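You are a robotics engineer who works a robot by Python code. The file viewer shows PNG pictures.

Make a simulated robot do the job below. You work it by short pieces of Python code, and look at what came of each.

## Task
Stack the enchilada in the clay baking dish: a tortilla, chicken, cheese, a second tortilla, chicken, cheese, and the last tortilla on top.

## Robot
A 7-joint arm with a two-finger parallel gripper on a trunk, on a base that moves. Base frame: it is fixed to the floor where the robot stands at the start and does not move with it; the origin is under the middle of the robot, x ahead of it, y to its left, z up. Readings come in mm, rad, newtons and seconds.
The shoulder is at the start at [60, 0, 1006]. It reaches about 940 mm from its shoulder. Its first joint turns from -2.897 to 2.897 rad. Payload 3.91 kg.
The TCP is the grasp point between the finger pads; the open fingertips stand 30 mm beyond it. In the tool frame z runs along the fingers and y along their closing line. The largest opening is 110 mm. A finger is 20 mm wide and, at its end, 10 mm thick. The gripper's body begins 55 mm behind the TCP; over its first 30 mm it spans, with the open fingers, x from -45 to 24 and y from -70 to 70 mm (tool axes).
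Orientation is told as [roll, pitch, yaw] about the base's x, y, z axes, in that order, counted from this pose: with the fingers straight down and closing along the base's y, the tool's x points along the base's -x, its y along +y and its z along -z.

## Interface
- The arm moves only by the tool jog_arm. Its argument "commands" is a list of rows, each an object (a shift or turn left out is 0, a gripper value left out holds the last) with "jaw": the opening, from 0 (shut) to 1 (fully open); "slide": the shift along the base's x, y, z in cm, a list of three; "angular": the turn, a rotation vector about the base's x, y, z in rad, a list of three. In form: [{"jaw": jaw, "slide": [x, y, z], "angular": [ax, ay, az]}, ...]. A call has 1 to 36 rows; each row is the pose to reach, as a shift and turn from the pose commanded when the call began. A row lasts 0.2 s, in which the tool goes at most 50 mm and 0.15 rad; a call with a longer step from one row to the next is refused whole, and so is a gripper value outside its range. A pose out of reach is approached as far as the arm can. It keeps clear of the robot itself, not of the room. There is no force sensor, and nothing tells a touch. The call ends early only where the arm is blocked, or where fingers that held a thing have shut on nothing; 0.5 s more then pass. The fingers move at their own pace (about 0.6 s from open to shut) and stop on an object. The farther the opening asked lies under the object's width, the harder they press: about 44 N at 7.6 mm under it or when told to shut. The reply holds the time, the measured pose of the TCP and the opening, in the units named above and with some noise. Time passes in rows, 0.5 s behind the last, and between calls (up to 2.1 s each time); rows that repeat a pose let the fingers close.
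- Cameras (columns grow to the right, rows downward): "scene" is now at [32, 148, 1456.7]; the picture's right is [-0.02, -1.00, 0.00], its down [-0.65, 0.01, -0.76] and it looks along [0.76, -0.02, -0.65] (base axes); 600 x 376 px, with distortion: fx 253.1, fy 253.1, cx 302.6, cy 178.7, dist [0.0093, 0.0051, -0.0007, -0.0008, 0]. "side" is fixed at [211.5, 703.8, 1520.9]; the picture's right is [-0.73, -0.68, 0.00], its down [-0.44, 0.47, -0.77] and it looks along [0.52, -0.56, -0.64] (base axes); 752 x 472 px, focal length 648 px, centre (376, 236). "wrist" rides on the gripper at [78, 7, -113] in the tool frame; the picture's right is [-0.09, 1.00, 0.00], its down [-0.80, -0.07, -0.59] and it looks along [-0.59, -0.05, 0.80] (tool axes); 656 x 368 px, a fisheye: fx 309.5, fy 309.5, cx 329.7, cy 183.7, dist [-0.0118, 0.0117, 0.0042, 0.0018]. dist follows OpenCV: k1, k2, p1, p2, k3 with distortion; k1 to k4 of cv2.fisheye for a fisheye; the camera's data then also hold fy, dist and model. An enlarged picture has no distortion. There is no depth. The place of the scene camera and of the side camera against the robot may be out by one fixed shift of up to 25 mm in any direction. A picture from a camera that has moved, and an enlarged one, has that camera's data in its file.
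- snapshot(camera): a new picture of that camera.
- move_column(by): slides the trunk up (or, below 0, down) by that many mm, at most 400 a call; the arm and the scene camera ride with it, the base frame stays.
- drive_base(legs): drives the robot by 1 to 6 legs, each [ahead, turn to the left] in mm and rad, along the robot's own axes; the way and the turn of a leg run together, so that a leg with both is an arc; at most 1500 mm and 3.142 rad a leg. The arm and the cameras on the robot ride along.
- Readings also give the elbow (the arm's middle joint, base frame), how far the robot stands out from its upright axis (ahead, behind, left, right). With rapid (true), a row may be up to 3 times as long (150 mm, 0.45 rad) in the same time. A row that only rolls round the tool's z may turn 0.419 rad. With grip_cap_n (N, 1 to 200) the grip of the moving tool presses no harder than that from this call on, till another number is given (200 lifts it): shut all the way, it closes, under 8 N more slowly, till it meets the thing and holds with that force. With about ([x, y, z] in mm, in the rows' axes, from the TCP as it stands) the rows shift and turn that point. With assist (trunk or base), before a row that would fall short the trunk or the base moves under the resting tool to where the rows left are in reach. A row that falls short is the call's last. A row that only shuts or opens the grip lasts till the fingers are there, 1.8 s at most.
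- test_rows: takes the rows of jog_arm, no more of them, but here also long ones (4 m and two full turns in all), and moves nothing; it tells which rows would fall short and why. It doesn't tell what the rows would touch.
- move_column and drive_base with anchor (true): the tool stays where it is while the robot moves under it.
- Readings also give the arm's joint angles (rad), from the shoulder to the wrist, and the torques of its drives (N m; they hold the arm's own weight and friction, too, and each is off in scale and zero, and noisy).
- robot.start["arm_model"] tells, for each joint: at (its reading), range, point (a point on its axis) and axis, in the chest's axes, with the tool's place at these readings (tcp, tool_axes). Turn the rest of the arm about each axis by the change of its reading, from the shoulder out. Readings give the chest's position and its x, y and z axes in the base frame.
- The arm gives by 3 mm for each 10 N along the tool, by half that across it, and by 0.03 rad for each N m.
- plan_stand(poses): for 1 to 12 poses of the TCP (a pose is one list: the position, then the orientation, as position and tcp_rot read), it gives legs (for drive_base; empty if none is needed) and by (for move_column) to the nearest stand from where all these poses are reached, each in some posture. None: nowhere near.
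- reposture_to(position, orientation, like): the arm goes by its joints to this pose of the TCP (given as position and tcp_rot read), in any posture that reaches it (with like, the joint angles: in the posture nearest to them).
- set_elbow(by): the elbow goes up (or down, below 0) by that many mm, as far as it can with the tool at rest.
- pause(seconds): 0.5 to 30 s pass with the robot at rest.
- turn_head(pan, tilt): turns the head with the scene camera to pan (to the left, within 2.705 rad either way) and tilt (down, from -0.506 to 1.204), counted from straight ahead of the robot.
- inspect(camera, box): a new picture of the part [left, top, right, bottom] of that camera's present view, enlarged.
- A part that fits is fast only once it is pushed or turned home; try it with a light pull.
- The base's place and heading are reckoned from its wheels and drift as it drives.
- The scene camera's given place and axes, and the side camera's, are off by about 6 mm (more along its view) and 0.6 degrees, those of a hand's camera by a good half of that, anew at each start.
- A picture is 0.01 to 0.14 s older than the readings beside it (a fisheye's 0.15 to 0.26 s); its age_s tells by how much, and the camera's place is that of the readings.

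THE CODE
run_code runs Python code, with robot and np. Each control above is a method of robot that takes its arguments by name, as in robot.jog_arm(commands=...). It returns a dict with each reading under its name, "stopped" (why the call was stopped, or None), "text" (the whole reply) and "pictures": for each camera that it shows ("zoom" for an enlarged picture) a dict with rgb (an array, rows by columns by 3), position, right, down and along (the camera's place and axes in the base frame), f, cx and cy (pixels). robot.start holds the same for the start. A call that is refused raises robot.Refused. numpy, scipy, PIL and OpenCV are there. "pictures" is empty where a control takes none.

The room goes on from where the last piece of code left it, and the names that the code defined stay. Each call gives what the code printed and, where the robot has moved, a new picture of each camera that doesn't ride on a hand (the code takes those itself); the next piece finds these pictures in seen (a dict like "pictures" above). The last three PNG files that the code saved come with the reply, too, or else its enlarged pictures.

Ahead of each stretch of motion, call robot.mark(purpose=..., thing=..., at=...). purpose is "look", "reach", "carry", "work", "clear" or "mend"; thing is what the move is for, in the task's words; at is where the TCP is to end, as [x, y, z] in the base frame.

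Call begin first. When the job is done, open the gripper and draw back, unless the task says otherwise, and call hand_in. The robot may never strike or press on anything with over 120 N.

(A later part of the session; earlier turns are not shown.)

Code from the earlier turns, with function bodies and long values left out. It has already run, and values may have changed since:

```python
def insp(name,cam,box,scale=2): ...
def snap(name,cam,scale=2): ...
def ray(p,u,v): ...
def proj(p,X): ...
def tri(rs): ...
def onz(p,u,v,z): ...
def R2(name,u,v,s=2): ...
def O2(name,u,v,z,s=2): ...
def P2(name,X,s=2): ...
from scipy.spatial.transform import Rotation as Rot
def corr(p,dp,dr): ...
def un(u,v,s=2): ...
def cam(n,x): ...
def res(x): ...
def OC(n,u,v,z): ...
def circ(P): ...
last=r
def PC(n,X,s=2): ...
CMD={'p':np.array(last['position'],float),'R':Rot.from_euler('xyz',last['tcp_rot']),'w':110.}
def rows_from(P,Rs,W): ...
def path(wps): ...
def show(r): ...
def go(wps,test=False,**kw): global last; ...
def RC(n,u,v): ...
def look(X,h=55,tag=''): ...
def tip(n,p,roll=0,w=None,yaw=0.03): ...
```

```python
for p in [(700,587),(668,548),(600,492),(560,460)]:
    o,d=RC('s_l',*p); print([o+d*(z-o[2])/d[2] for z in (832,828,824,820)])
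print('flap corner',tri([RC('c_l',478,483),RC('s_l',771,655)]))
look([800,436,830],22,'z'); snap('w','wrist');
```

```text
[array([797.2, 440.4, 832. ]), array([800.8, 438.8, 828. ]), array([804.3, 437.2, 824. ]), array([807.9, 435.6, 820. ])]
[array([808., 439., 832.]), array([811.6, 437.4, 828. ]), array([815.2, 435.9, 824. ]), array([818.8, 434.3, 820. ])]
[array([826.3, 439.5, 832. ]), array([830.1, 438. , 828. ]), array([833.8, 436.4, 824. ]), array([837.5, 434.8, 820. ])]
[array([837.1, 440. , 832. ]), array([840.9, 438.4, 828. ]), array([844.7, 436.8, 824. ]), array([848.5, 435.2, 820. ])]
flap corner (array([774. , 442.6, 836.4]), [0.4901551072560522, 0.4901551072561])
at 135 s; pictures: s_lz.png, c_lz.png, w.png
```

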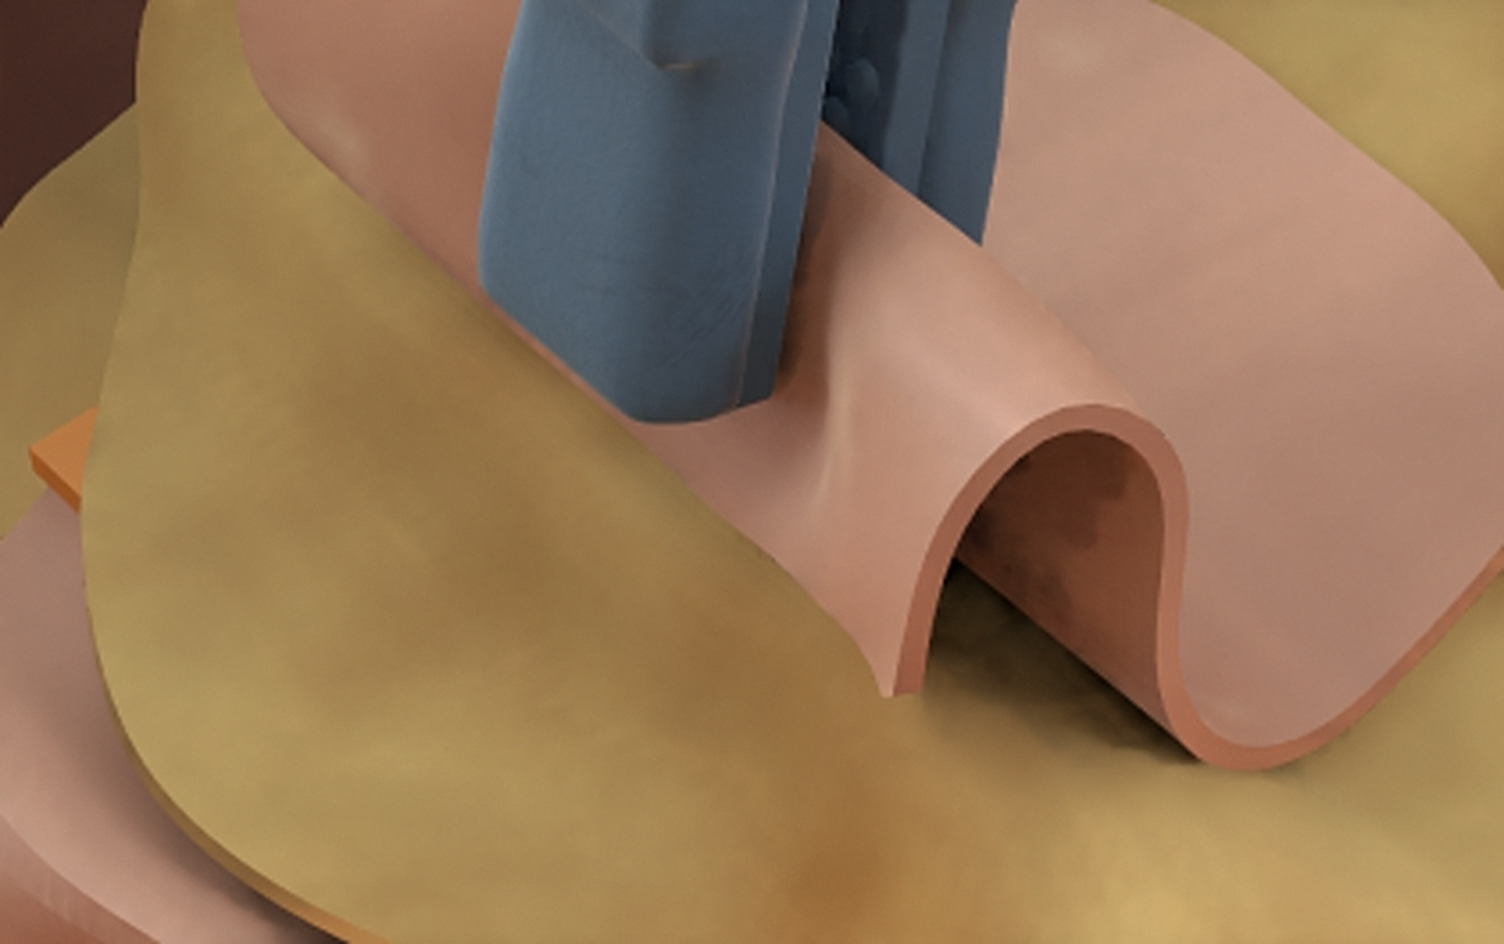

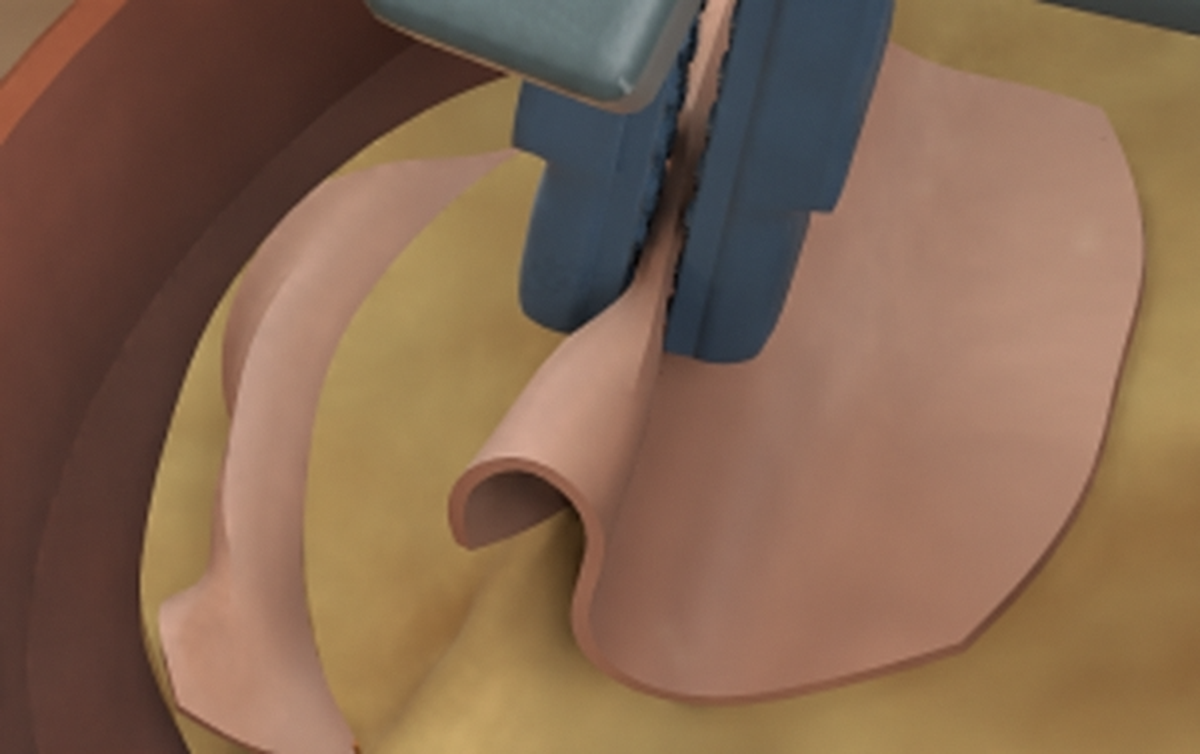

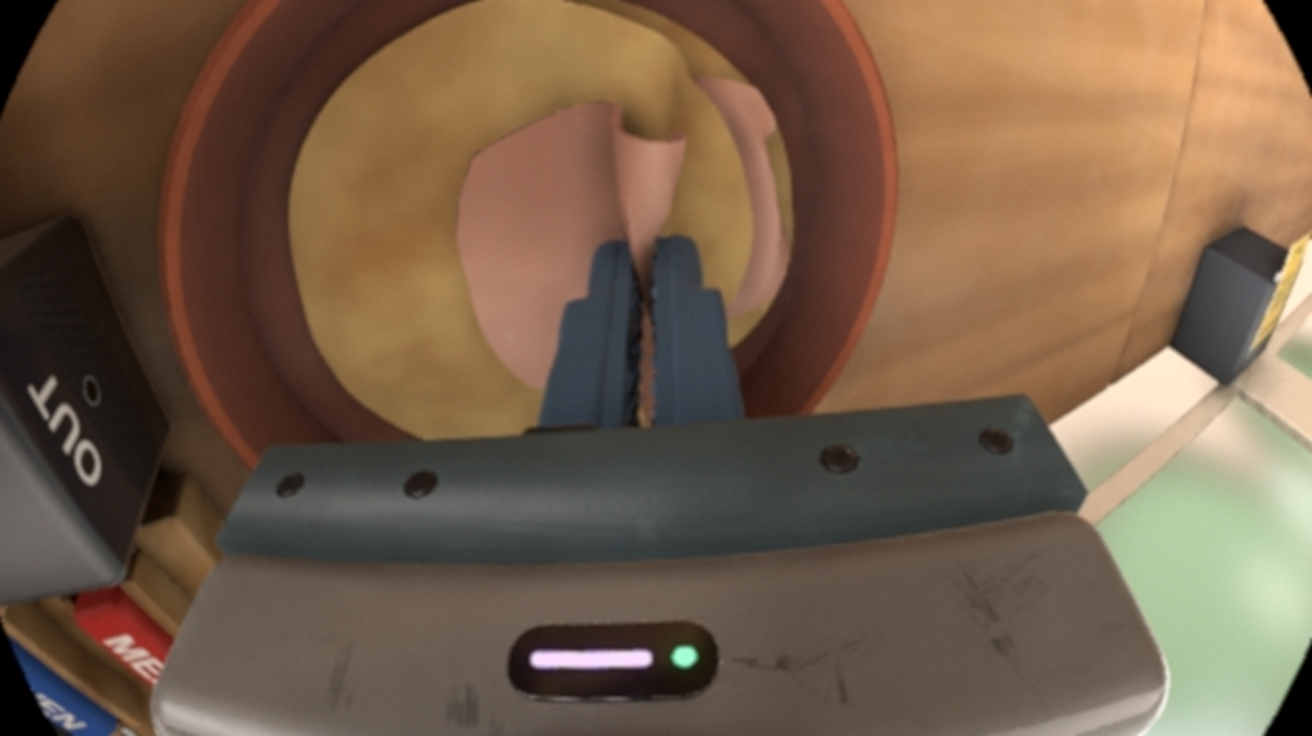

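```python
robot.mark(purpose='carry',thing='chicken',at=[811,431,847])
r=go([tip(4,[812,444,850],0.7,yaw=0.01)])
look([805,440,835],30,'z'); snap('w','wrist');
```

```text
t 136.5 pos [811.4, 423.3, 873.1] err [-0.8 -1.4  0.2] rot [0.699, -0.001, 0.007] w 3.9 stop None
  q [-0.147, 0.846, 0.607, 1.623, 0.391, 0.442, 0.155] tau [0.34, -20.82, 4.23, -6.17, 0.37, -0.1, -0.02] chest [278.0, 1.1, 1005.3]
at 137 s; pictures: scene, side, s_lz.png, c_lz.png, w.png
```

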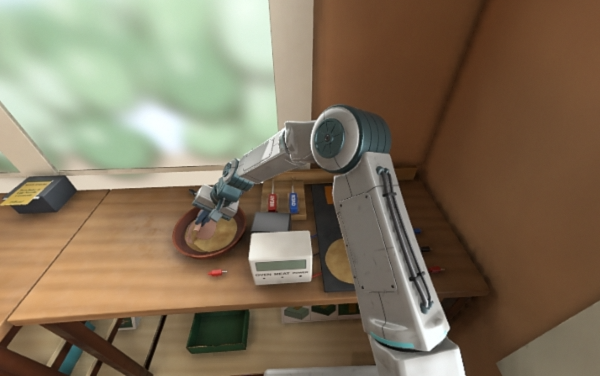

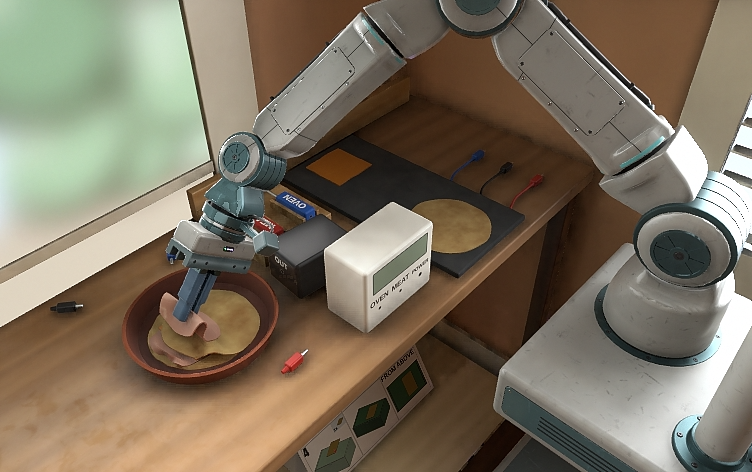

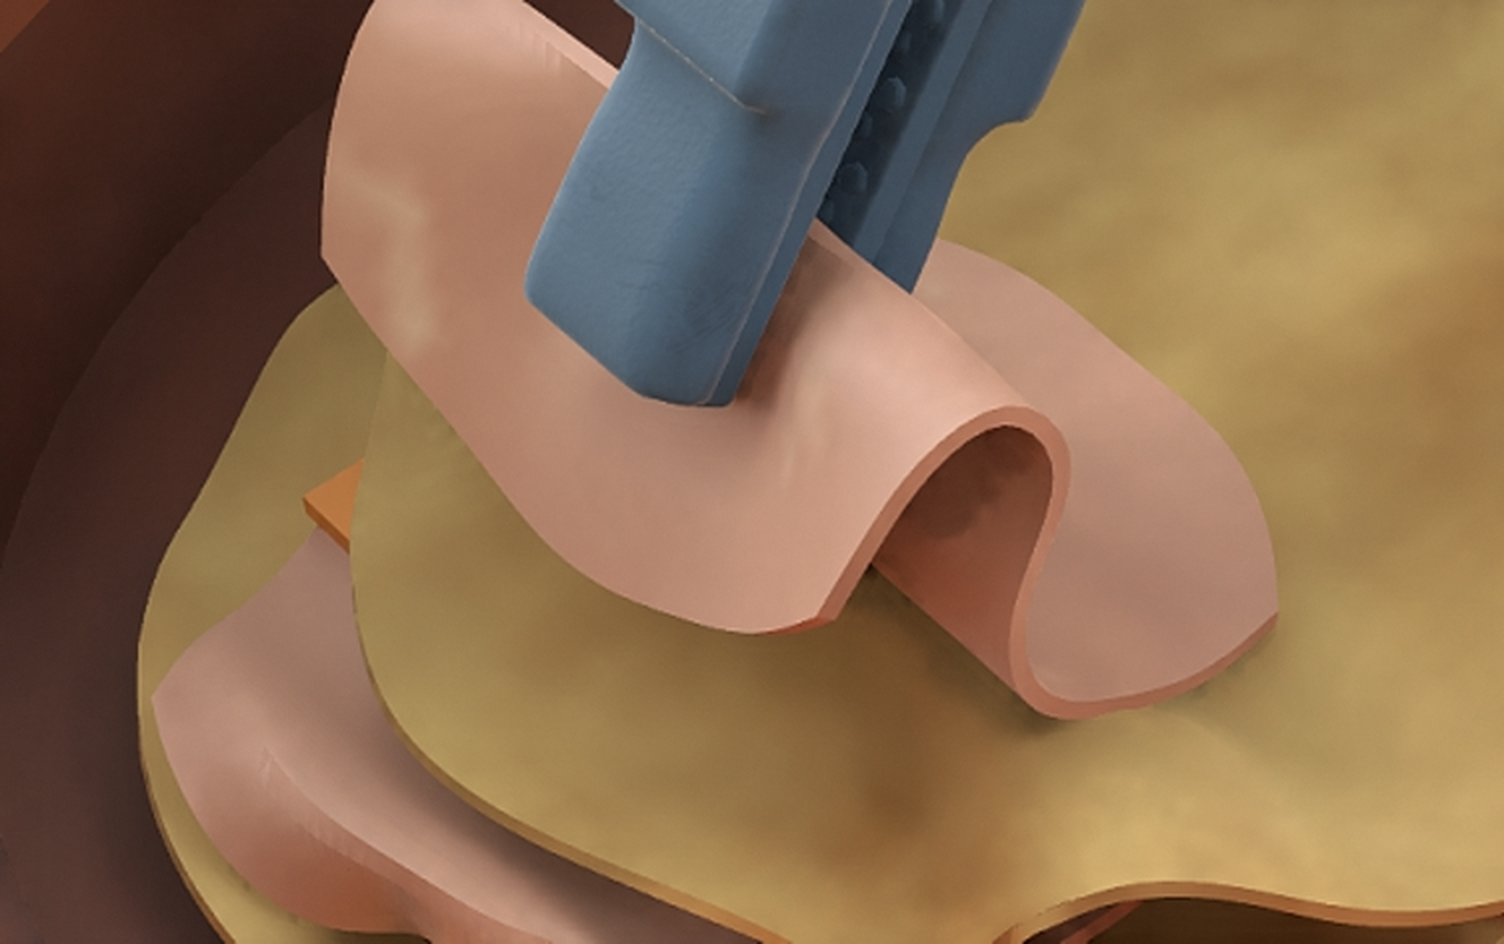

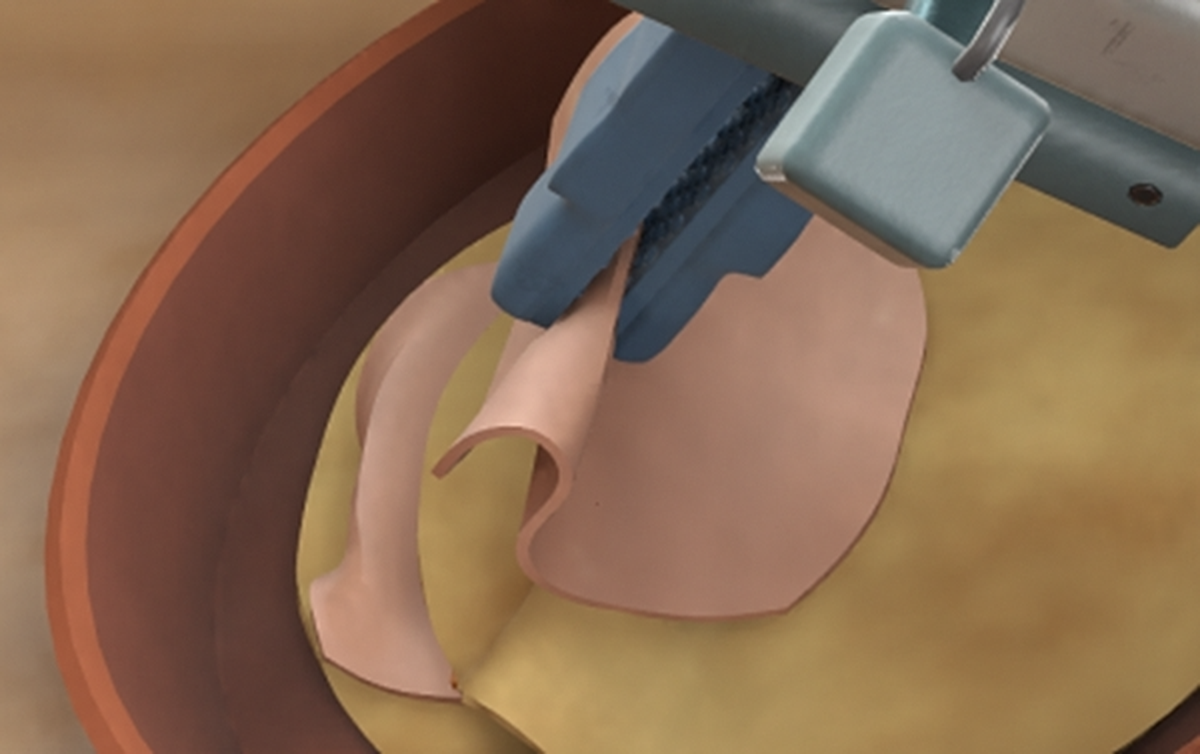

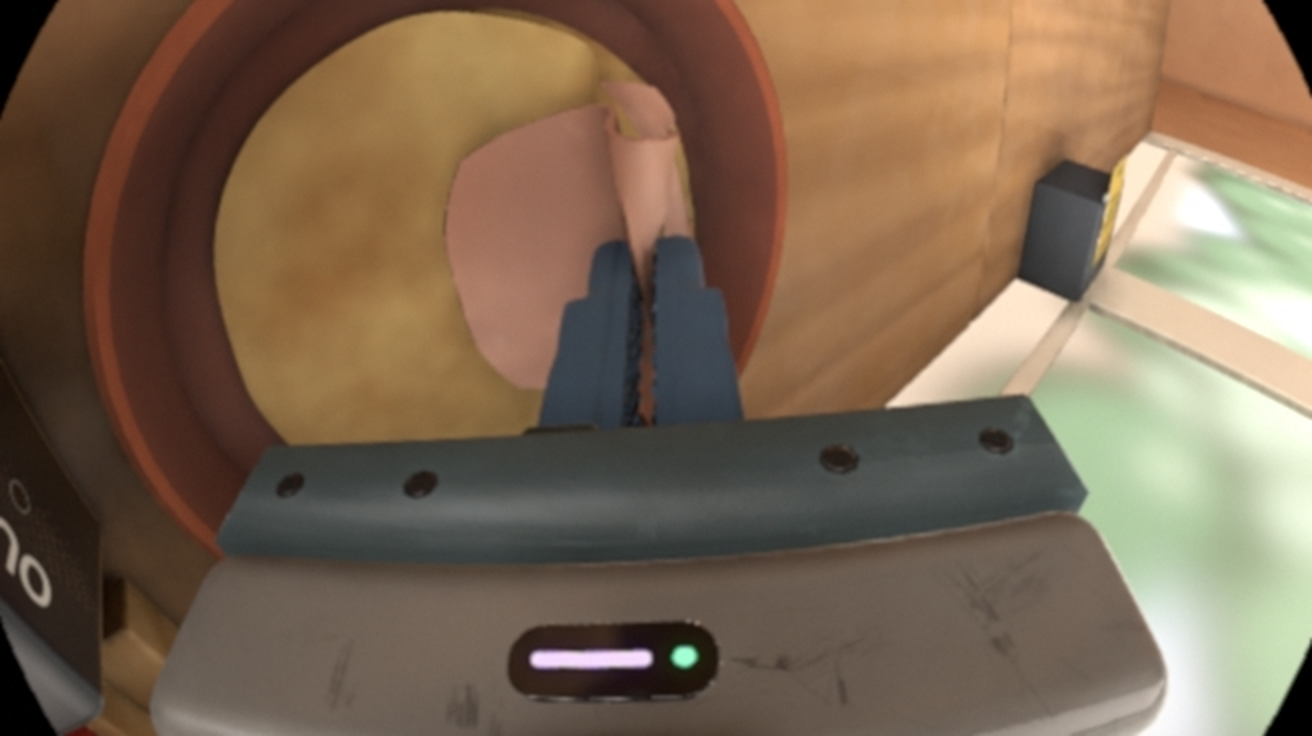

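```python
r=go([tip(3,[812,441,830],0.68,yaw=0.01),tip(3,[812,433,824],0.35,yaw=0.01),tip(3,[812,426,821],0.04,yaw=0.01)])
look([812,420,830],50);
```

```text
t 138.9 pos [812.0, 424.3, 851.0] err [-0.  -0.5  0. ] rot [0.034, -0.002, 0.009] w 3.9 stop None
  q [-0.717, 0.885, 0.016, 1.265, 0.014, 0.967, 0.705] tau [0.25, -23.77, -0.67, -7.06, -0.01, 0.02, -0.07] chest [278.0, 1.3, 1005.3]
at 139 s; pictures: scene, side, s_l.png, c_l.png
```

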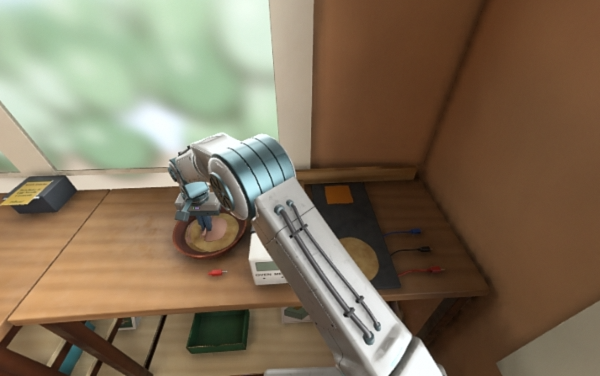

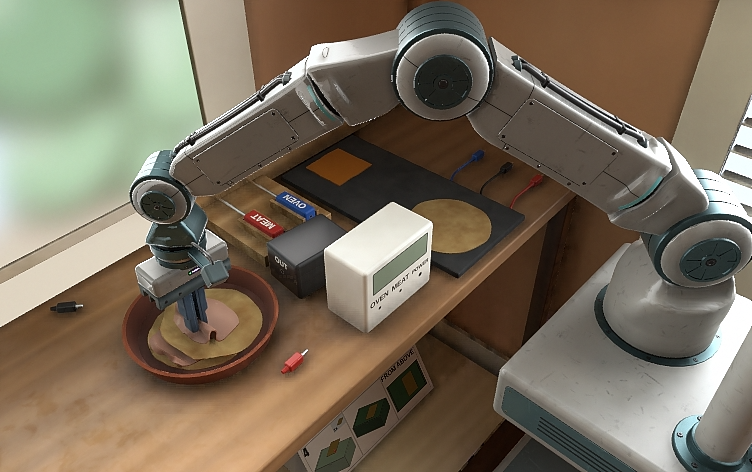

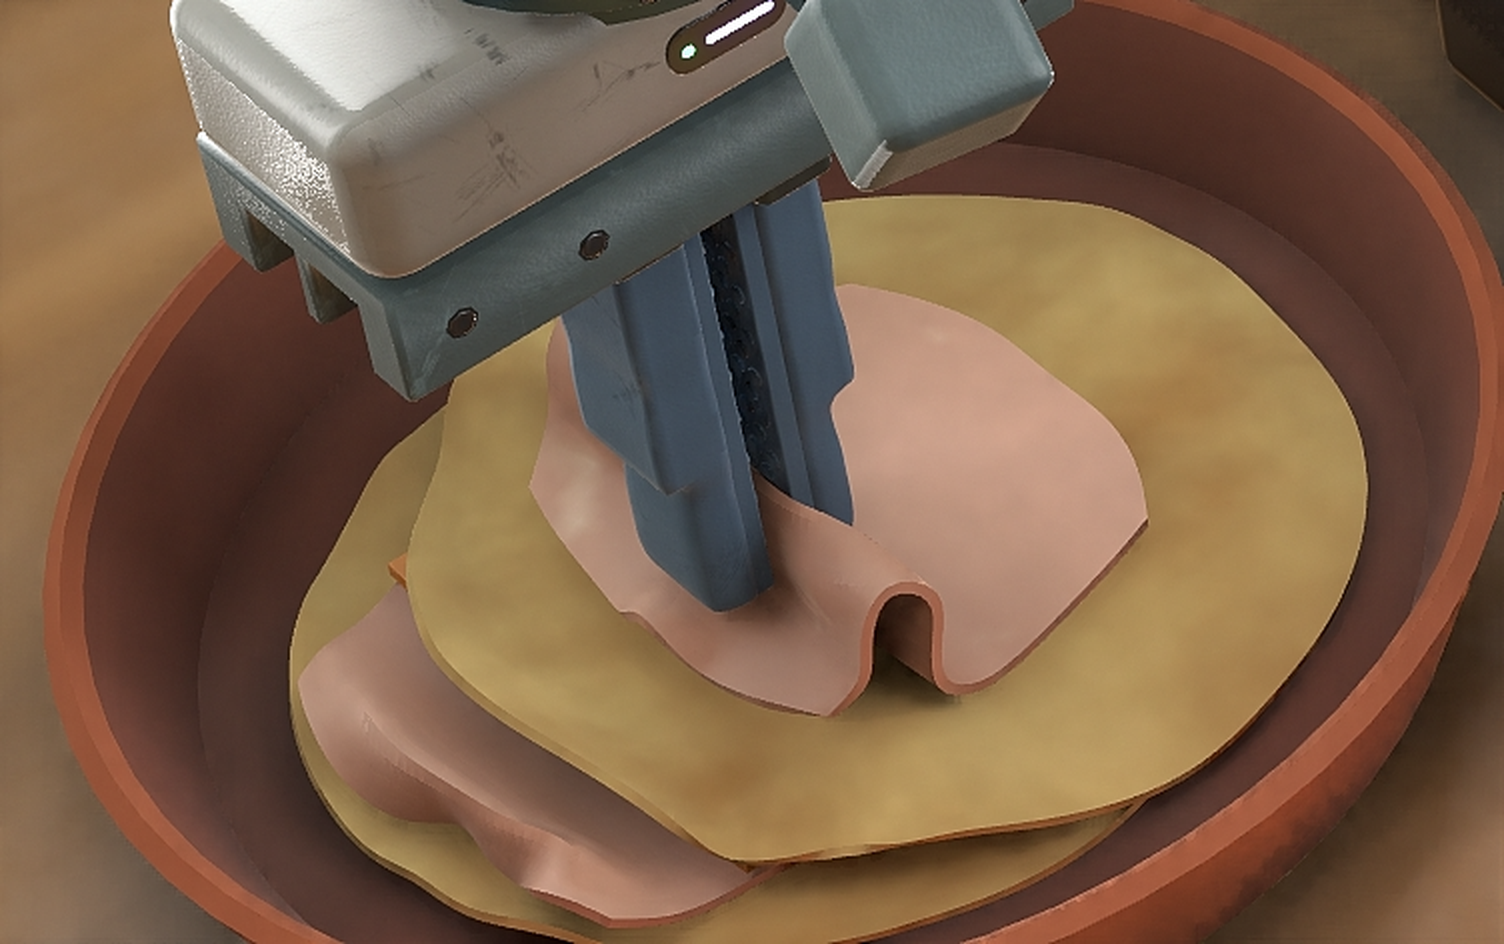

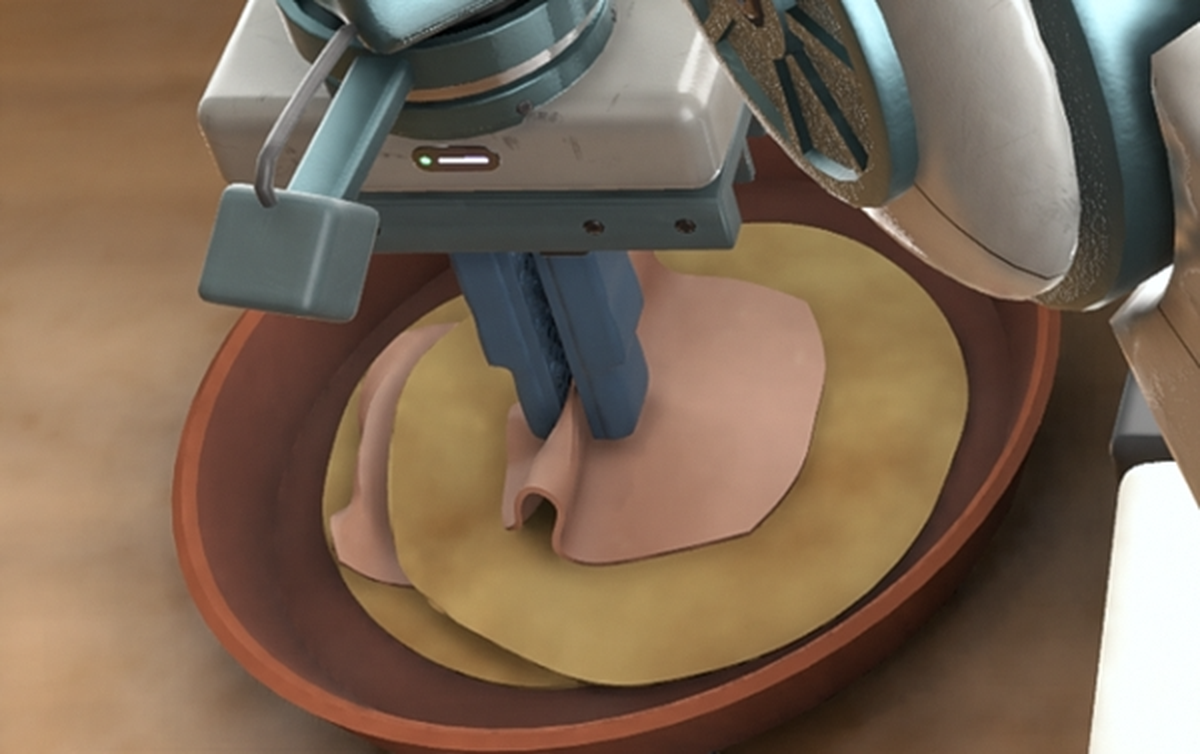

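```python
r=go([tip(2,[812,425,816.2],0.003,yaw=0.01)])
r=go([tip(1,[812,425.5,816.1],0.003,12,yaw=0.01),tip(1,[812,426,816.0],0.003,25,yaw=0.01),tip(1,[812,426.5,815.9],0.003,38,yaw=0.01),tip(1,[812,427,815.8],0.003,51,yaw=0.01)],grip_cap_n=200)
look([812,420,830],50);snap('w','wrist',1);
```

```text
t 139.7 pos [811.8, 425.5, 846.0] err [-0.2  0.6 -0.2] rot [0.0, -0.002, 0.011] w 3.9 stop None
  q [-0.737, 0.904, 0.0, 1.243, -0.003, 0.995, 0.724] tau [-0.02, -22.82, -0.67, -6.72, 0.08, 0.06, -0.06] chest [277.7, 1.2, 1005.4]
t 141.1 pos [811.8, 426.0, 846.3] err [-0.2 -0.9  0.5] rot [0.0, -0.002, 0.011] w 50.9 stop None
  q [-0.738, 0.908, 0.0, 1.236, -0.003, 0.997, 0.726] tau [0.08, -21.66, -0.82, -7.21, 0.02, -0.21, -0.04] chest [277.7, 1.0, 1005.3]
at 141 s; pictures: scene, side, s_l.png, c_l.png, w.png
```

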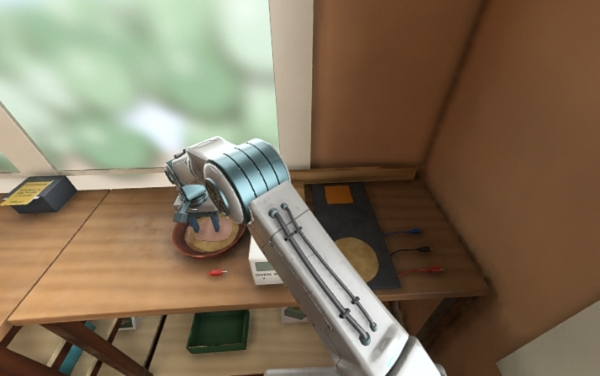

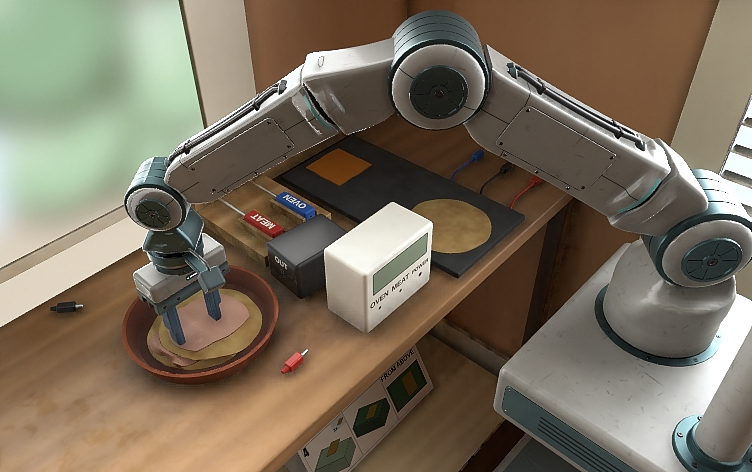

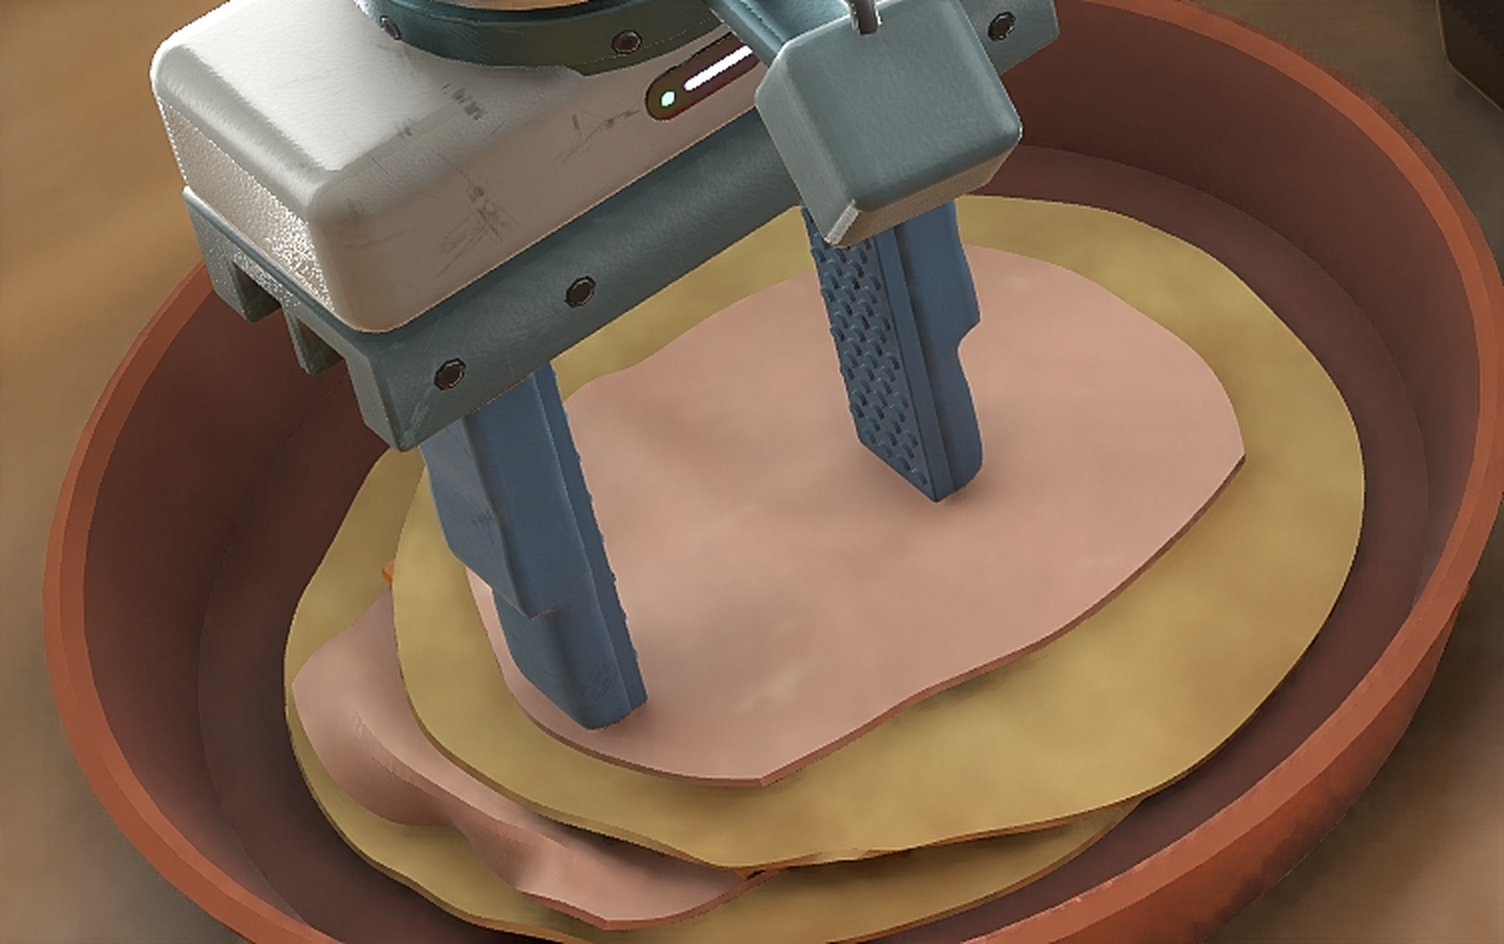

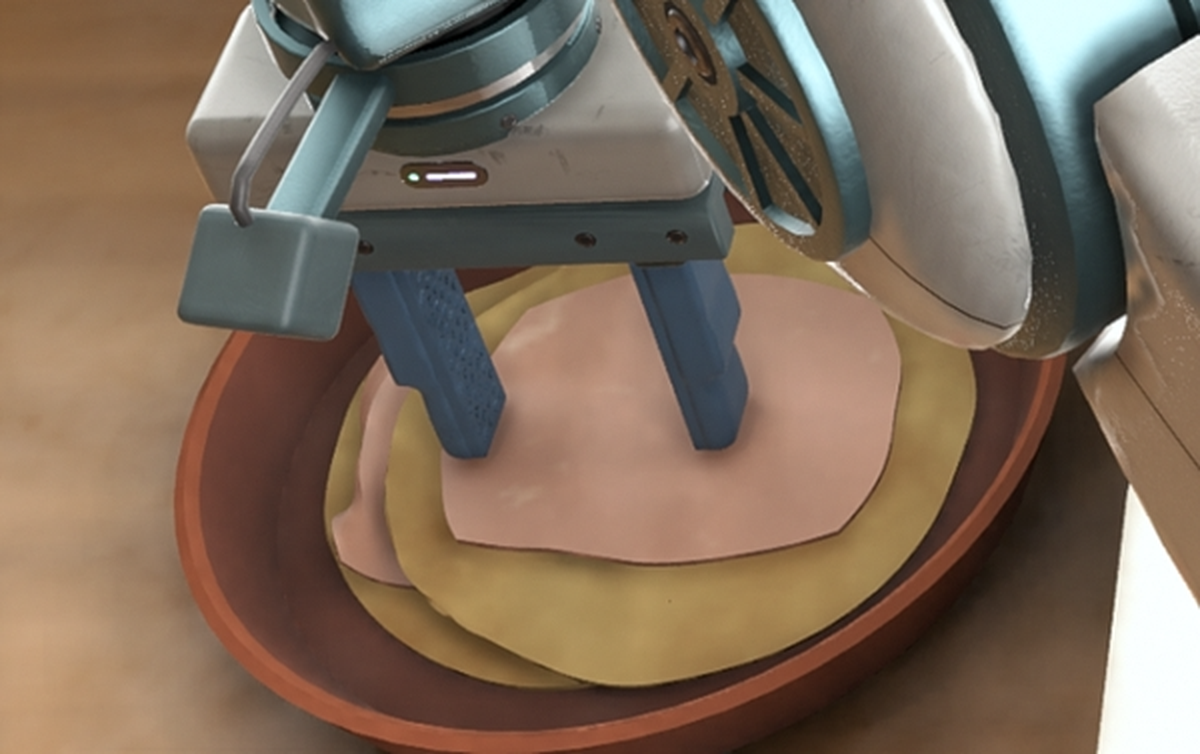

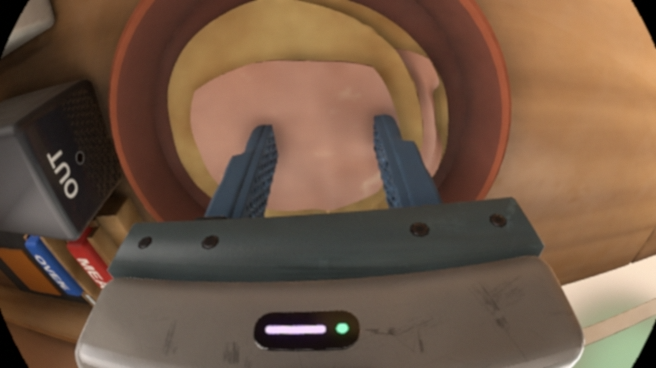

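```python
robot.mark(purpose='reach',thing='cheese',at=[957,11,844])
r=go([(2,[813,426,880],[0,0,0.01],51),(3,[840,345,938],None,50),(7,[935,95,940],[0,0,0.02],50),(3,[954,20,895],[0,0,0.025],50),(3,[957,11.5,850],None,50),(2,[957,11.5,840],None,50)])
r=go([(1,None,None,30)],grip_cap_n=25)
insp('s_t','side',[140,275,280,378]); insp('c_t','scene',[178,208,246,258]); insp('s_k','side',[295,120,410,200]);
```

```text
t 145.3 pos [955.9, 11.0, 843.9] err [-1.1 -0.5  3.9] rot [0.002, -0.004, 0.027] w 50.8 stop None
  q [-0.037, 0.862, -0.026, 1.339, 0.026, 0.939, -0.026] tau [-0.14, -17.17, -1.28, -5.09, -0.02, -0.48, -0.04] chest [277.6, 0.8, 1005.2]
t 147.5 pos [956.4, 11.2, 844.3] err [-0.6 -0.3  4.3] rot [0.0, -0.004, 0.027] w 29.0 stop stopped in row 1: the held thing left the tool; the commanded pose is now the measured one
  q [-0.038, 0.859, -0.026, 1.339, 0.024, 0.939, -0.026] tau [0.4, -21.52, -1.0, -7.1, 0.01, 0.12, -0.04] chest [278.5, -0.3, 1005.7]
clock: 147.5
position: [956.4, 11.2, 844.3]
tcp_rot: [0.0, -0.004, 0.027]
gripper_width: 29.0
joint angles: [-0.038, 0.859, -0.026, 1.339, 0.024, 0.939, -0.026]
joint torques: [0.4, -21.52, -1.0, -7.1, 0.01, 0.12, -0.04]
elbow: [650.4, 9.7, 1222.7]
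joints allow a turn about the tool's z of: [3.491, -3.491]
trunk travel left (down, up): [-450.0, 160.0]
robot x, y, heading: [277.3, 1.1, -0.007]
stands out: [724.0, 250.0, 258.0, 258.0]
chest position: [278.5, -0.3, 1005.7]
chest axes: [[1.0, -0.0045, 0.0], [0.0045, 1.0, -0.0001], [0.0, 0.0001, 1.0]]
head pan, tilt: [-0.021, 0.702]
stopped in row 1: the held thing left the tool; the commanded pose is now the measured one
Traceback (most recent call last):
  File "code72", line 3, in <module>
    r=go([(1,None,None,30)],grip_cap_n=25)
  File "code10", line 26, in go
    if r['stopped']: print(r['text']); raise RuntimeError('stopped')
                                       ^^^^^^^^^^^^^^^^^^^^^^^^^^^^^
RuntimeError: stopped
at 147 s; pictures: scene, side
```

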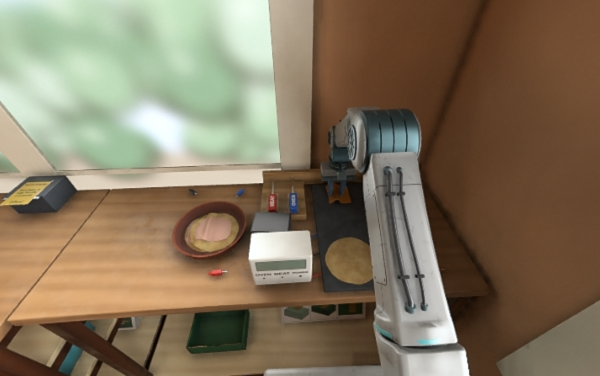

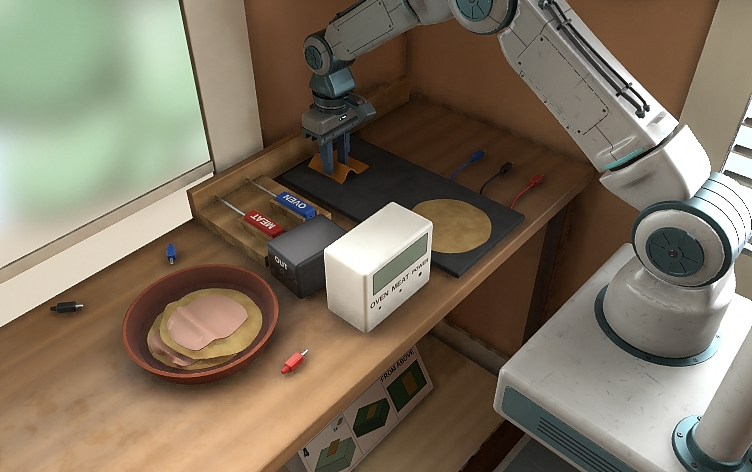

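```python
CMD.update(p=np.array(last['position'],float),R=Rot.from_euler('xyz',last['tcp_rot']),w=29.)
insp('s_t','side',[140,275,280,378]); insp('c_t','scene',[178,208,246,258]); insp('s_k','side',[295,120,410,200]);
```

```text
at 147 s; pictures: s_t.png, c_t.png, s_k.png
```

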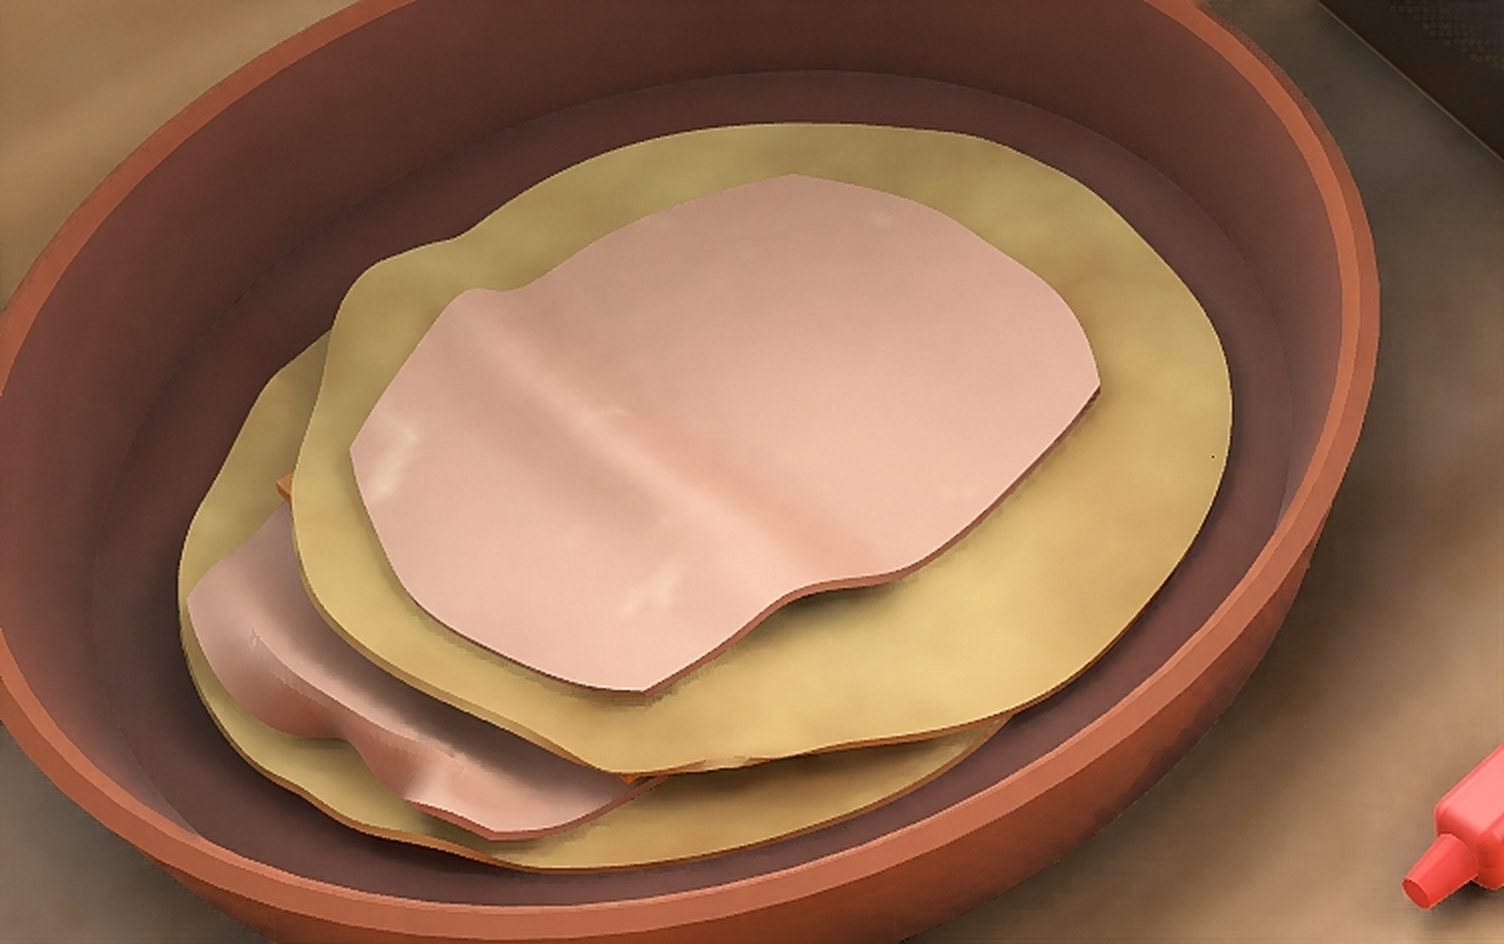

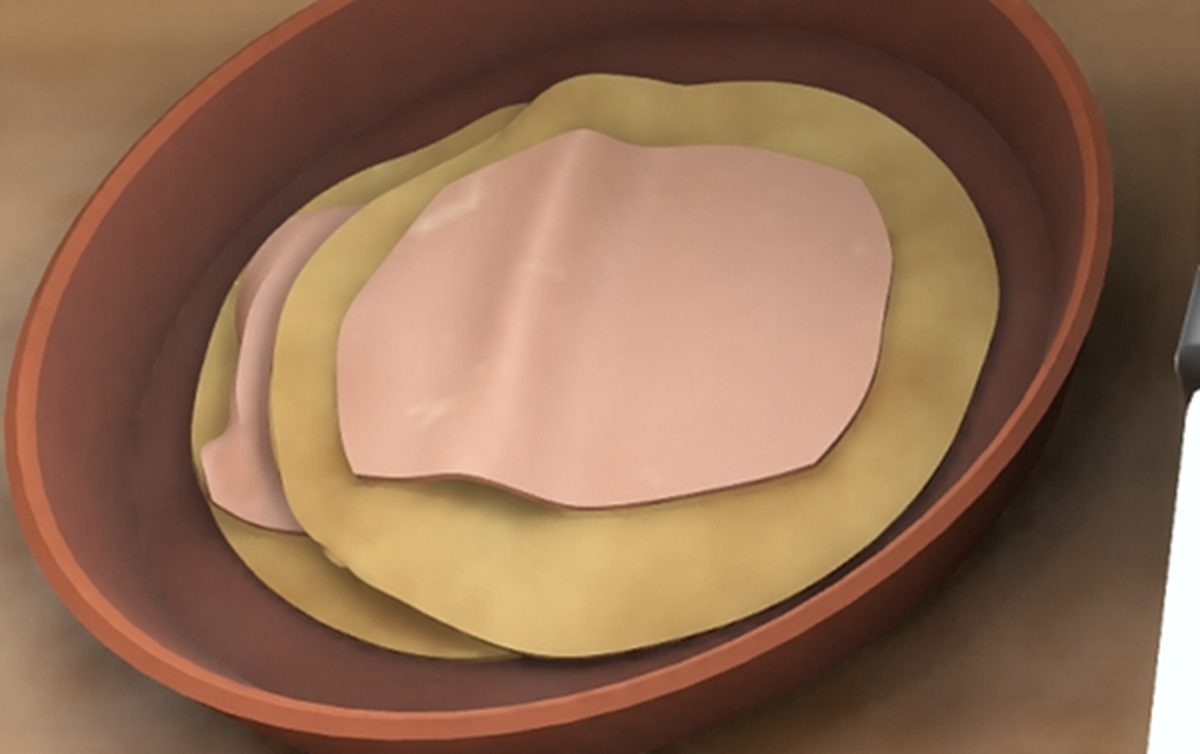

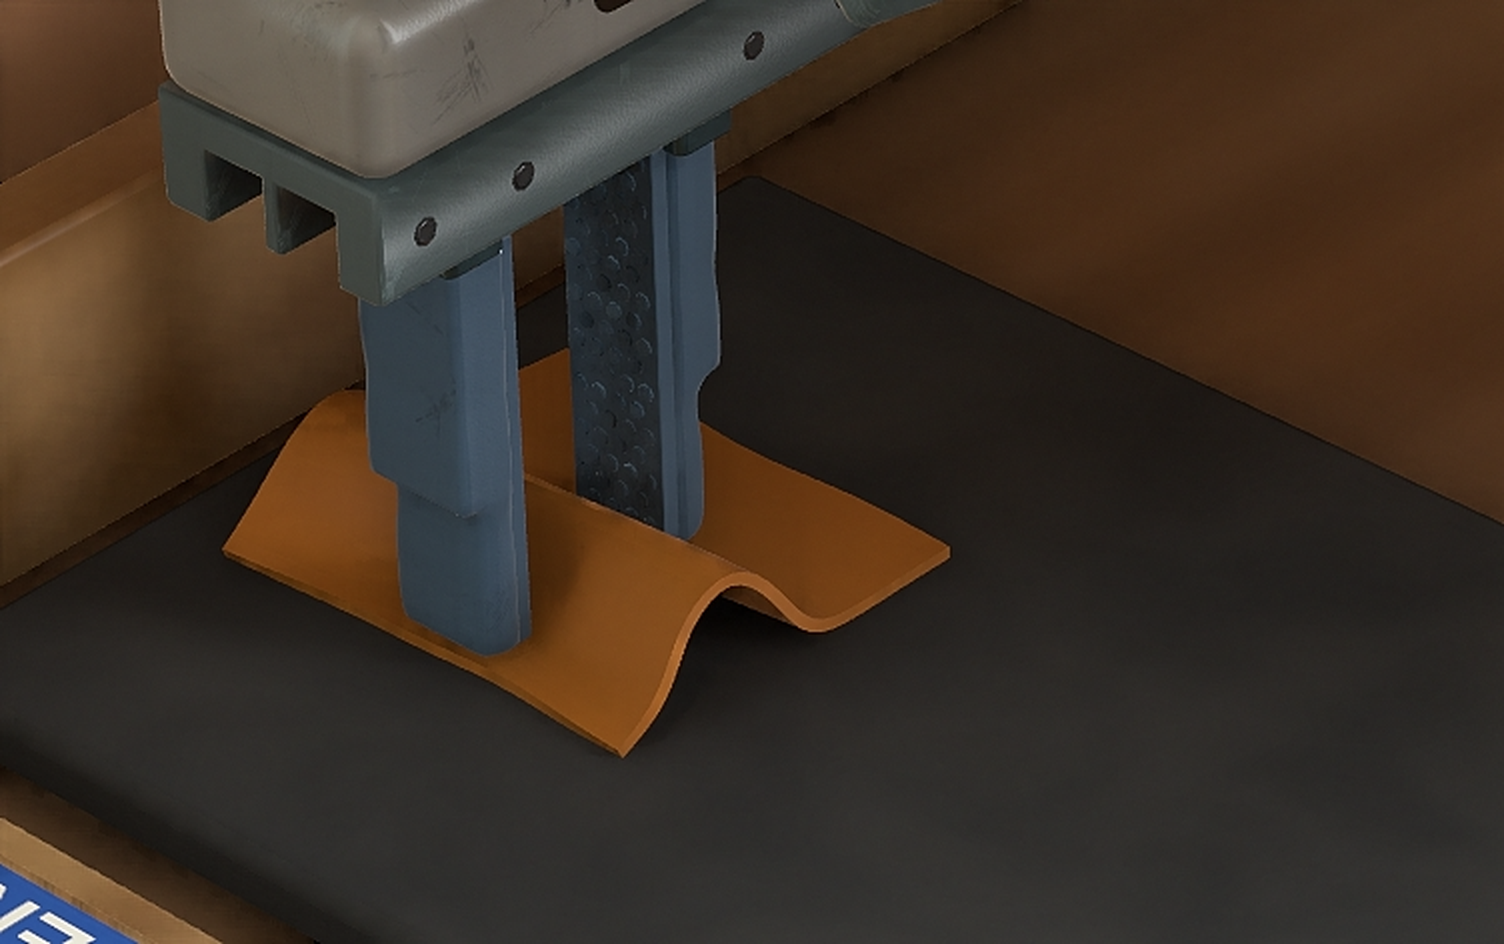

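```python
print('chick2',[OC('c_t',*p,819) for p in [(337,350),(892,270),(590,508),(690,146)]])
r=go([(1,CMD['p']+[0,0,-1.2],None,29),(1,None,None,0)],grip_cap_n=7)
insp('s_k','side',[295,120,410,200]);
assert 3<r['gripper_width']<9
robot.mark(purpose='carry',thing='cheese',at=[812,420,848])
r=go([(2,[956,12,866],None,None),(4,[935,65,950],None,None),(7,[836,312,955],[0,0,0.02],None),(3,[814,372,920],[0,0,0.02],None),(3,[813,378,884],None,None),
      tip(2,[813,383,842],0.0,yaw=.02),tip(2,[813,401,836],0.14,yaw=.02),tip(3,[813,423,834],0.48,yaw=.02),tip(2,[813,423,826],0.48,yaw=.02)])
look([812,420,830],45);
```

```text
chick2 [array([804.9, 462.4, 819. ]), array([822.2, 354. , 819. ]), array([764.7, 401.7, 819. ]), array([857.4, 403.3, 819. ])]
t 149.7 pos [955.9, 11.4, 844.3] err [-0.5  0.2  1.2] rot [-0.002, -0.003, 0.031] w 3.8 stop None
  q [-0.038, 0.864, -0.026, 1.332, 0.024, 0.946, -0.026] tau [0.85, -20.39, -1.08, -6.35, -0.04, -0.2, -0.08] chest [278.2, -0.3, 1005.8]
t 155.5 pos [812.5, 409.2, 853.0] err [-0.8  0.1  0.4] rot [0.481, -0.004, 0.022] w 4.4 stop None
  q [-0.347, 0.805, 0.356, 1.564, 0.288, 0.565, 0.314] tau [0.48, -20.42, 2.1, -5.83, 0.28, -0.14, -0.08] chest [278.4, -0.3, 1005.9]
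at 156 s; pictures: scene, side, s_k.png, s_l.png, c_l.png
```

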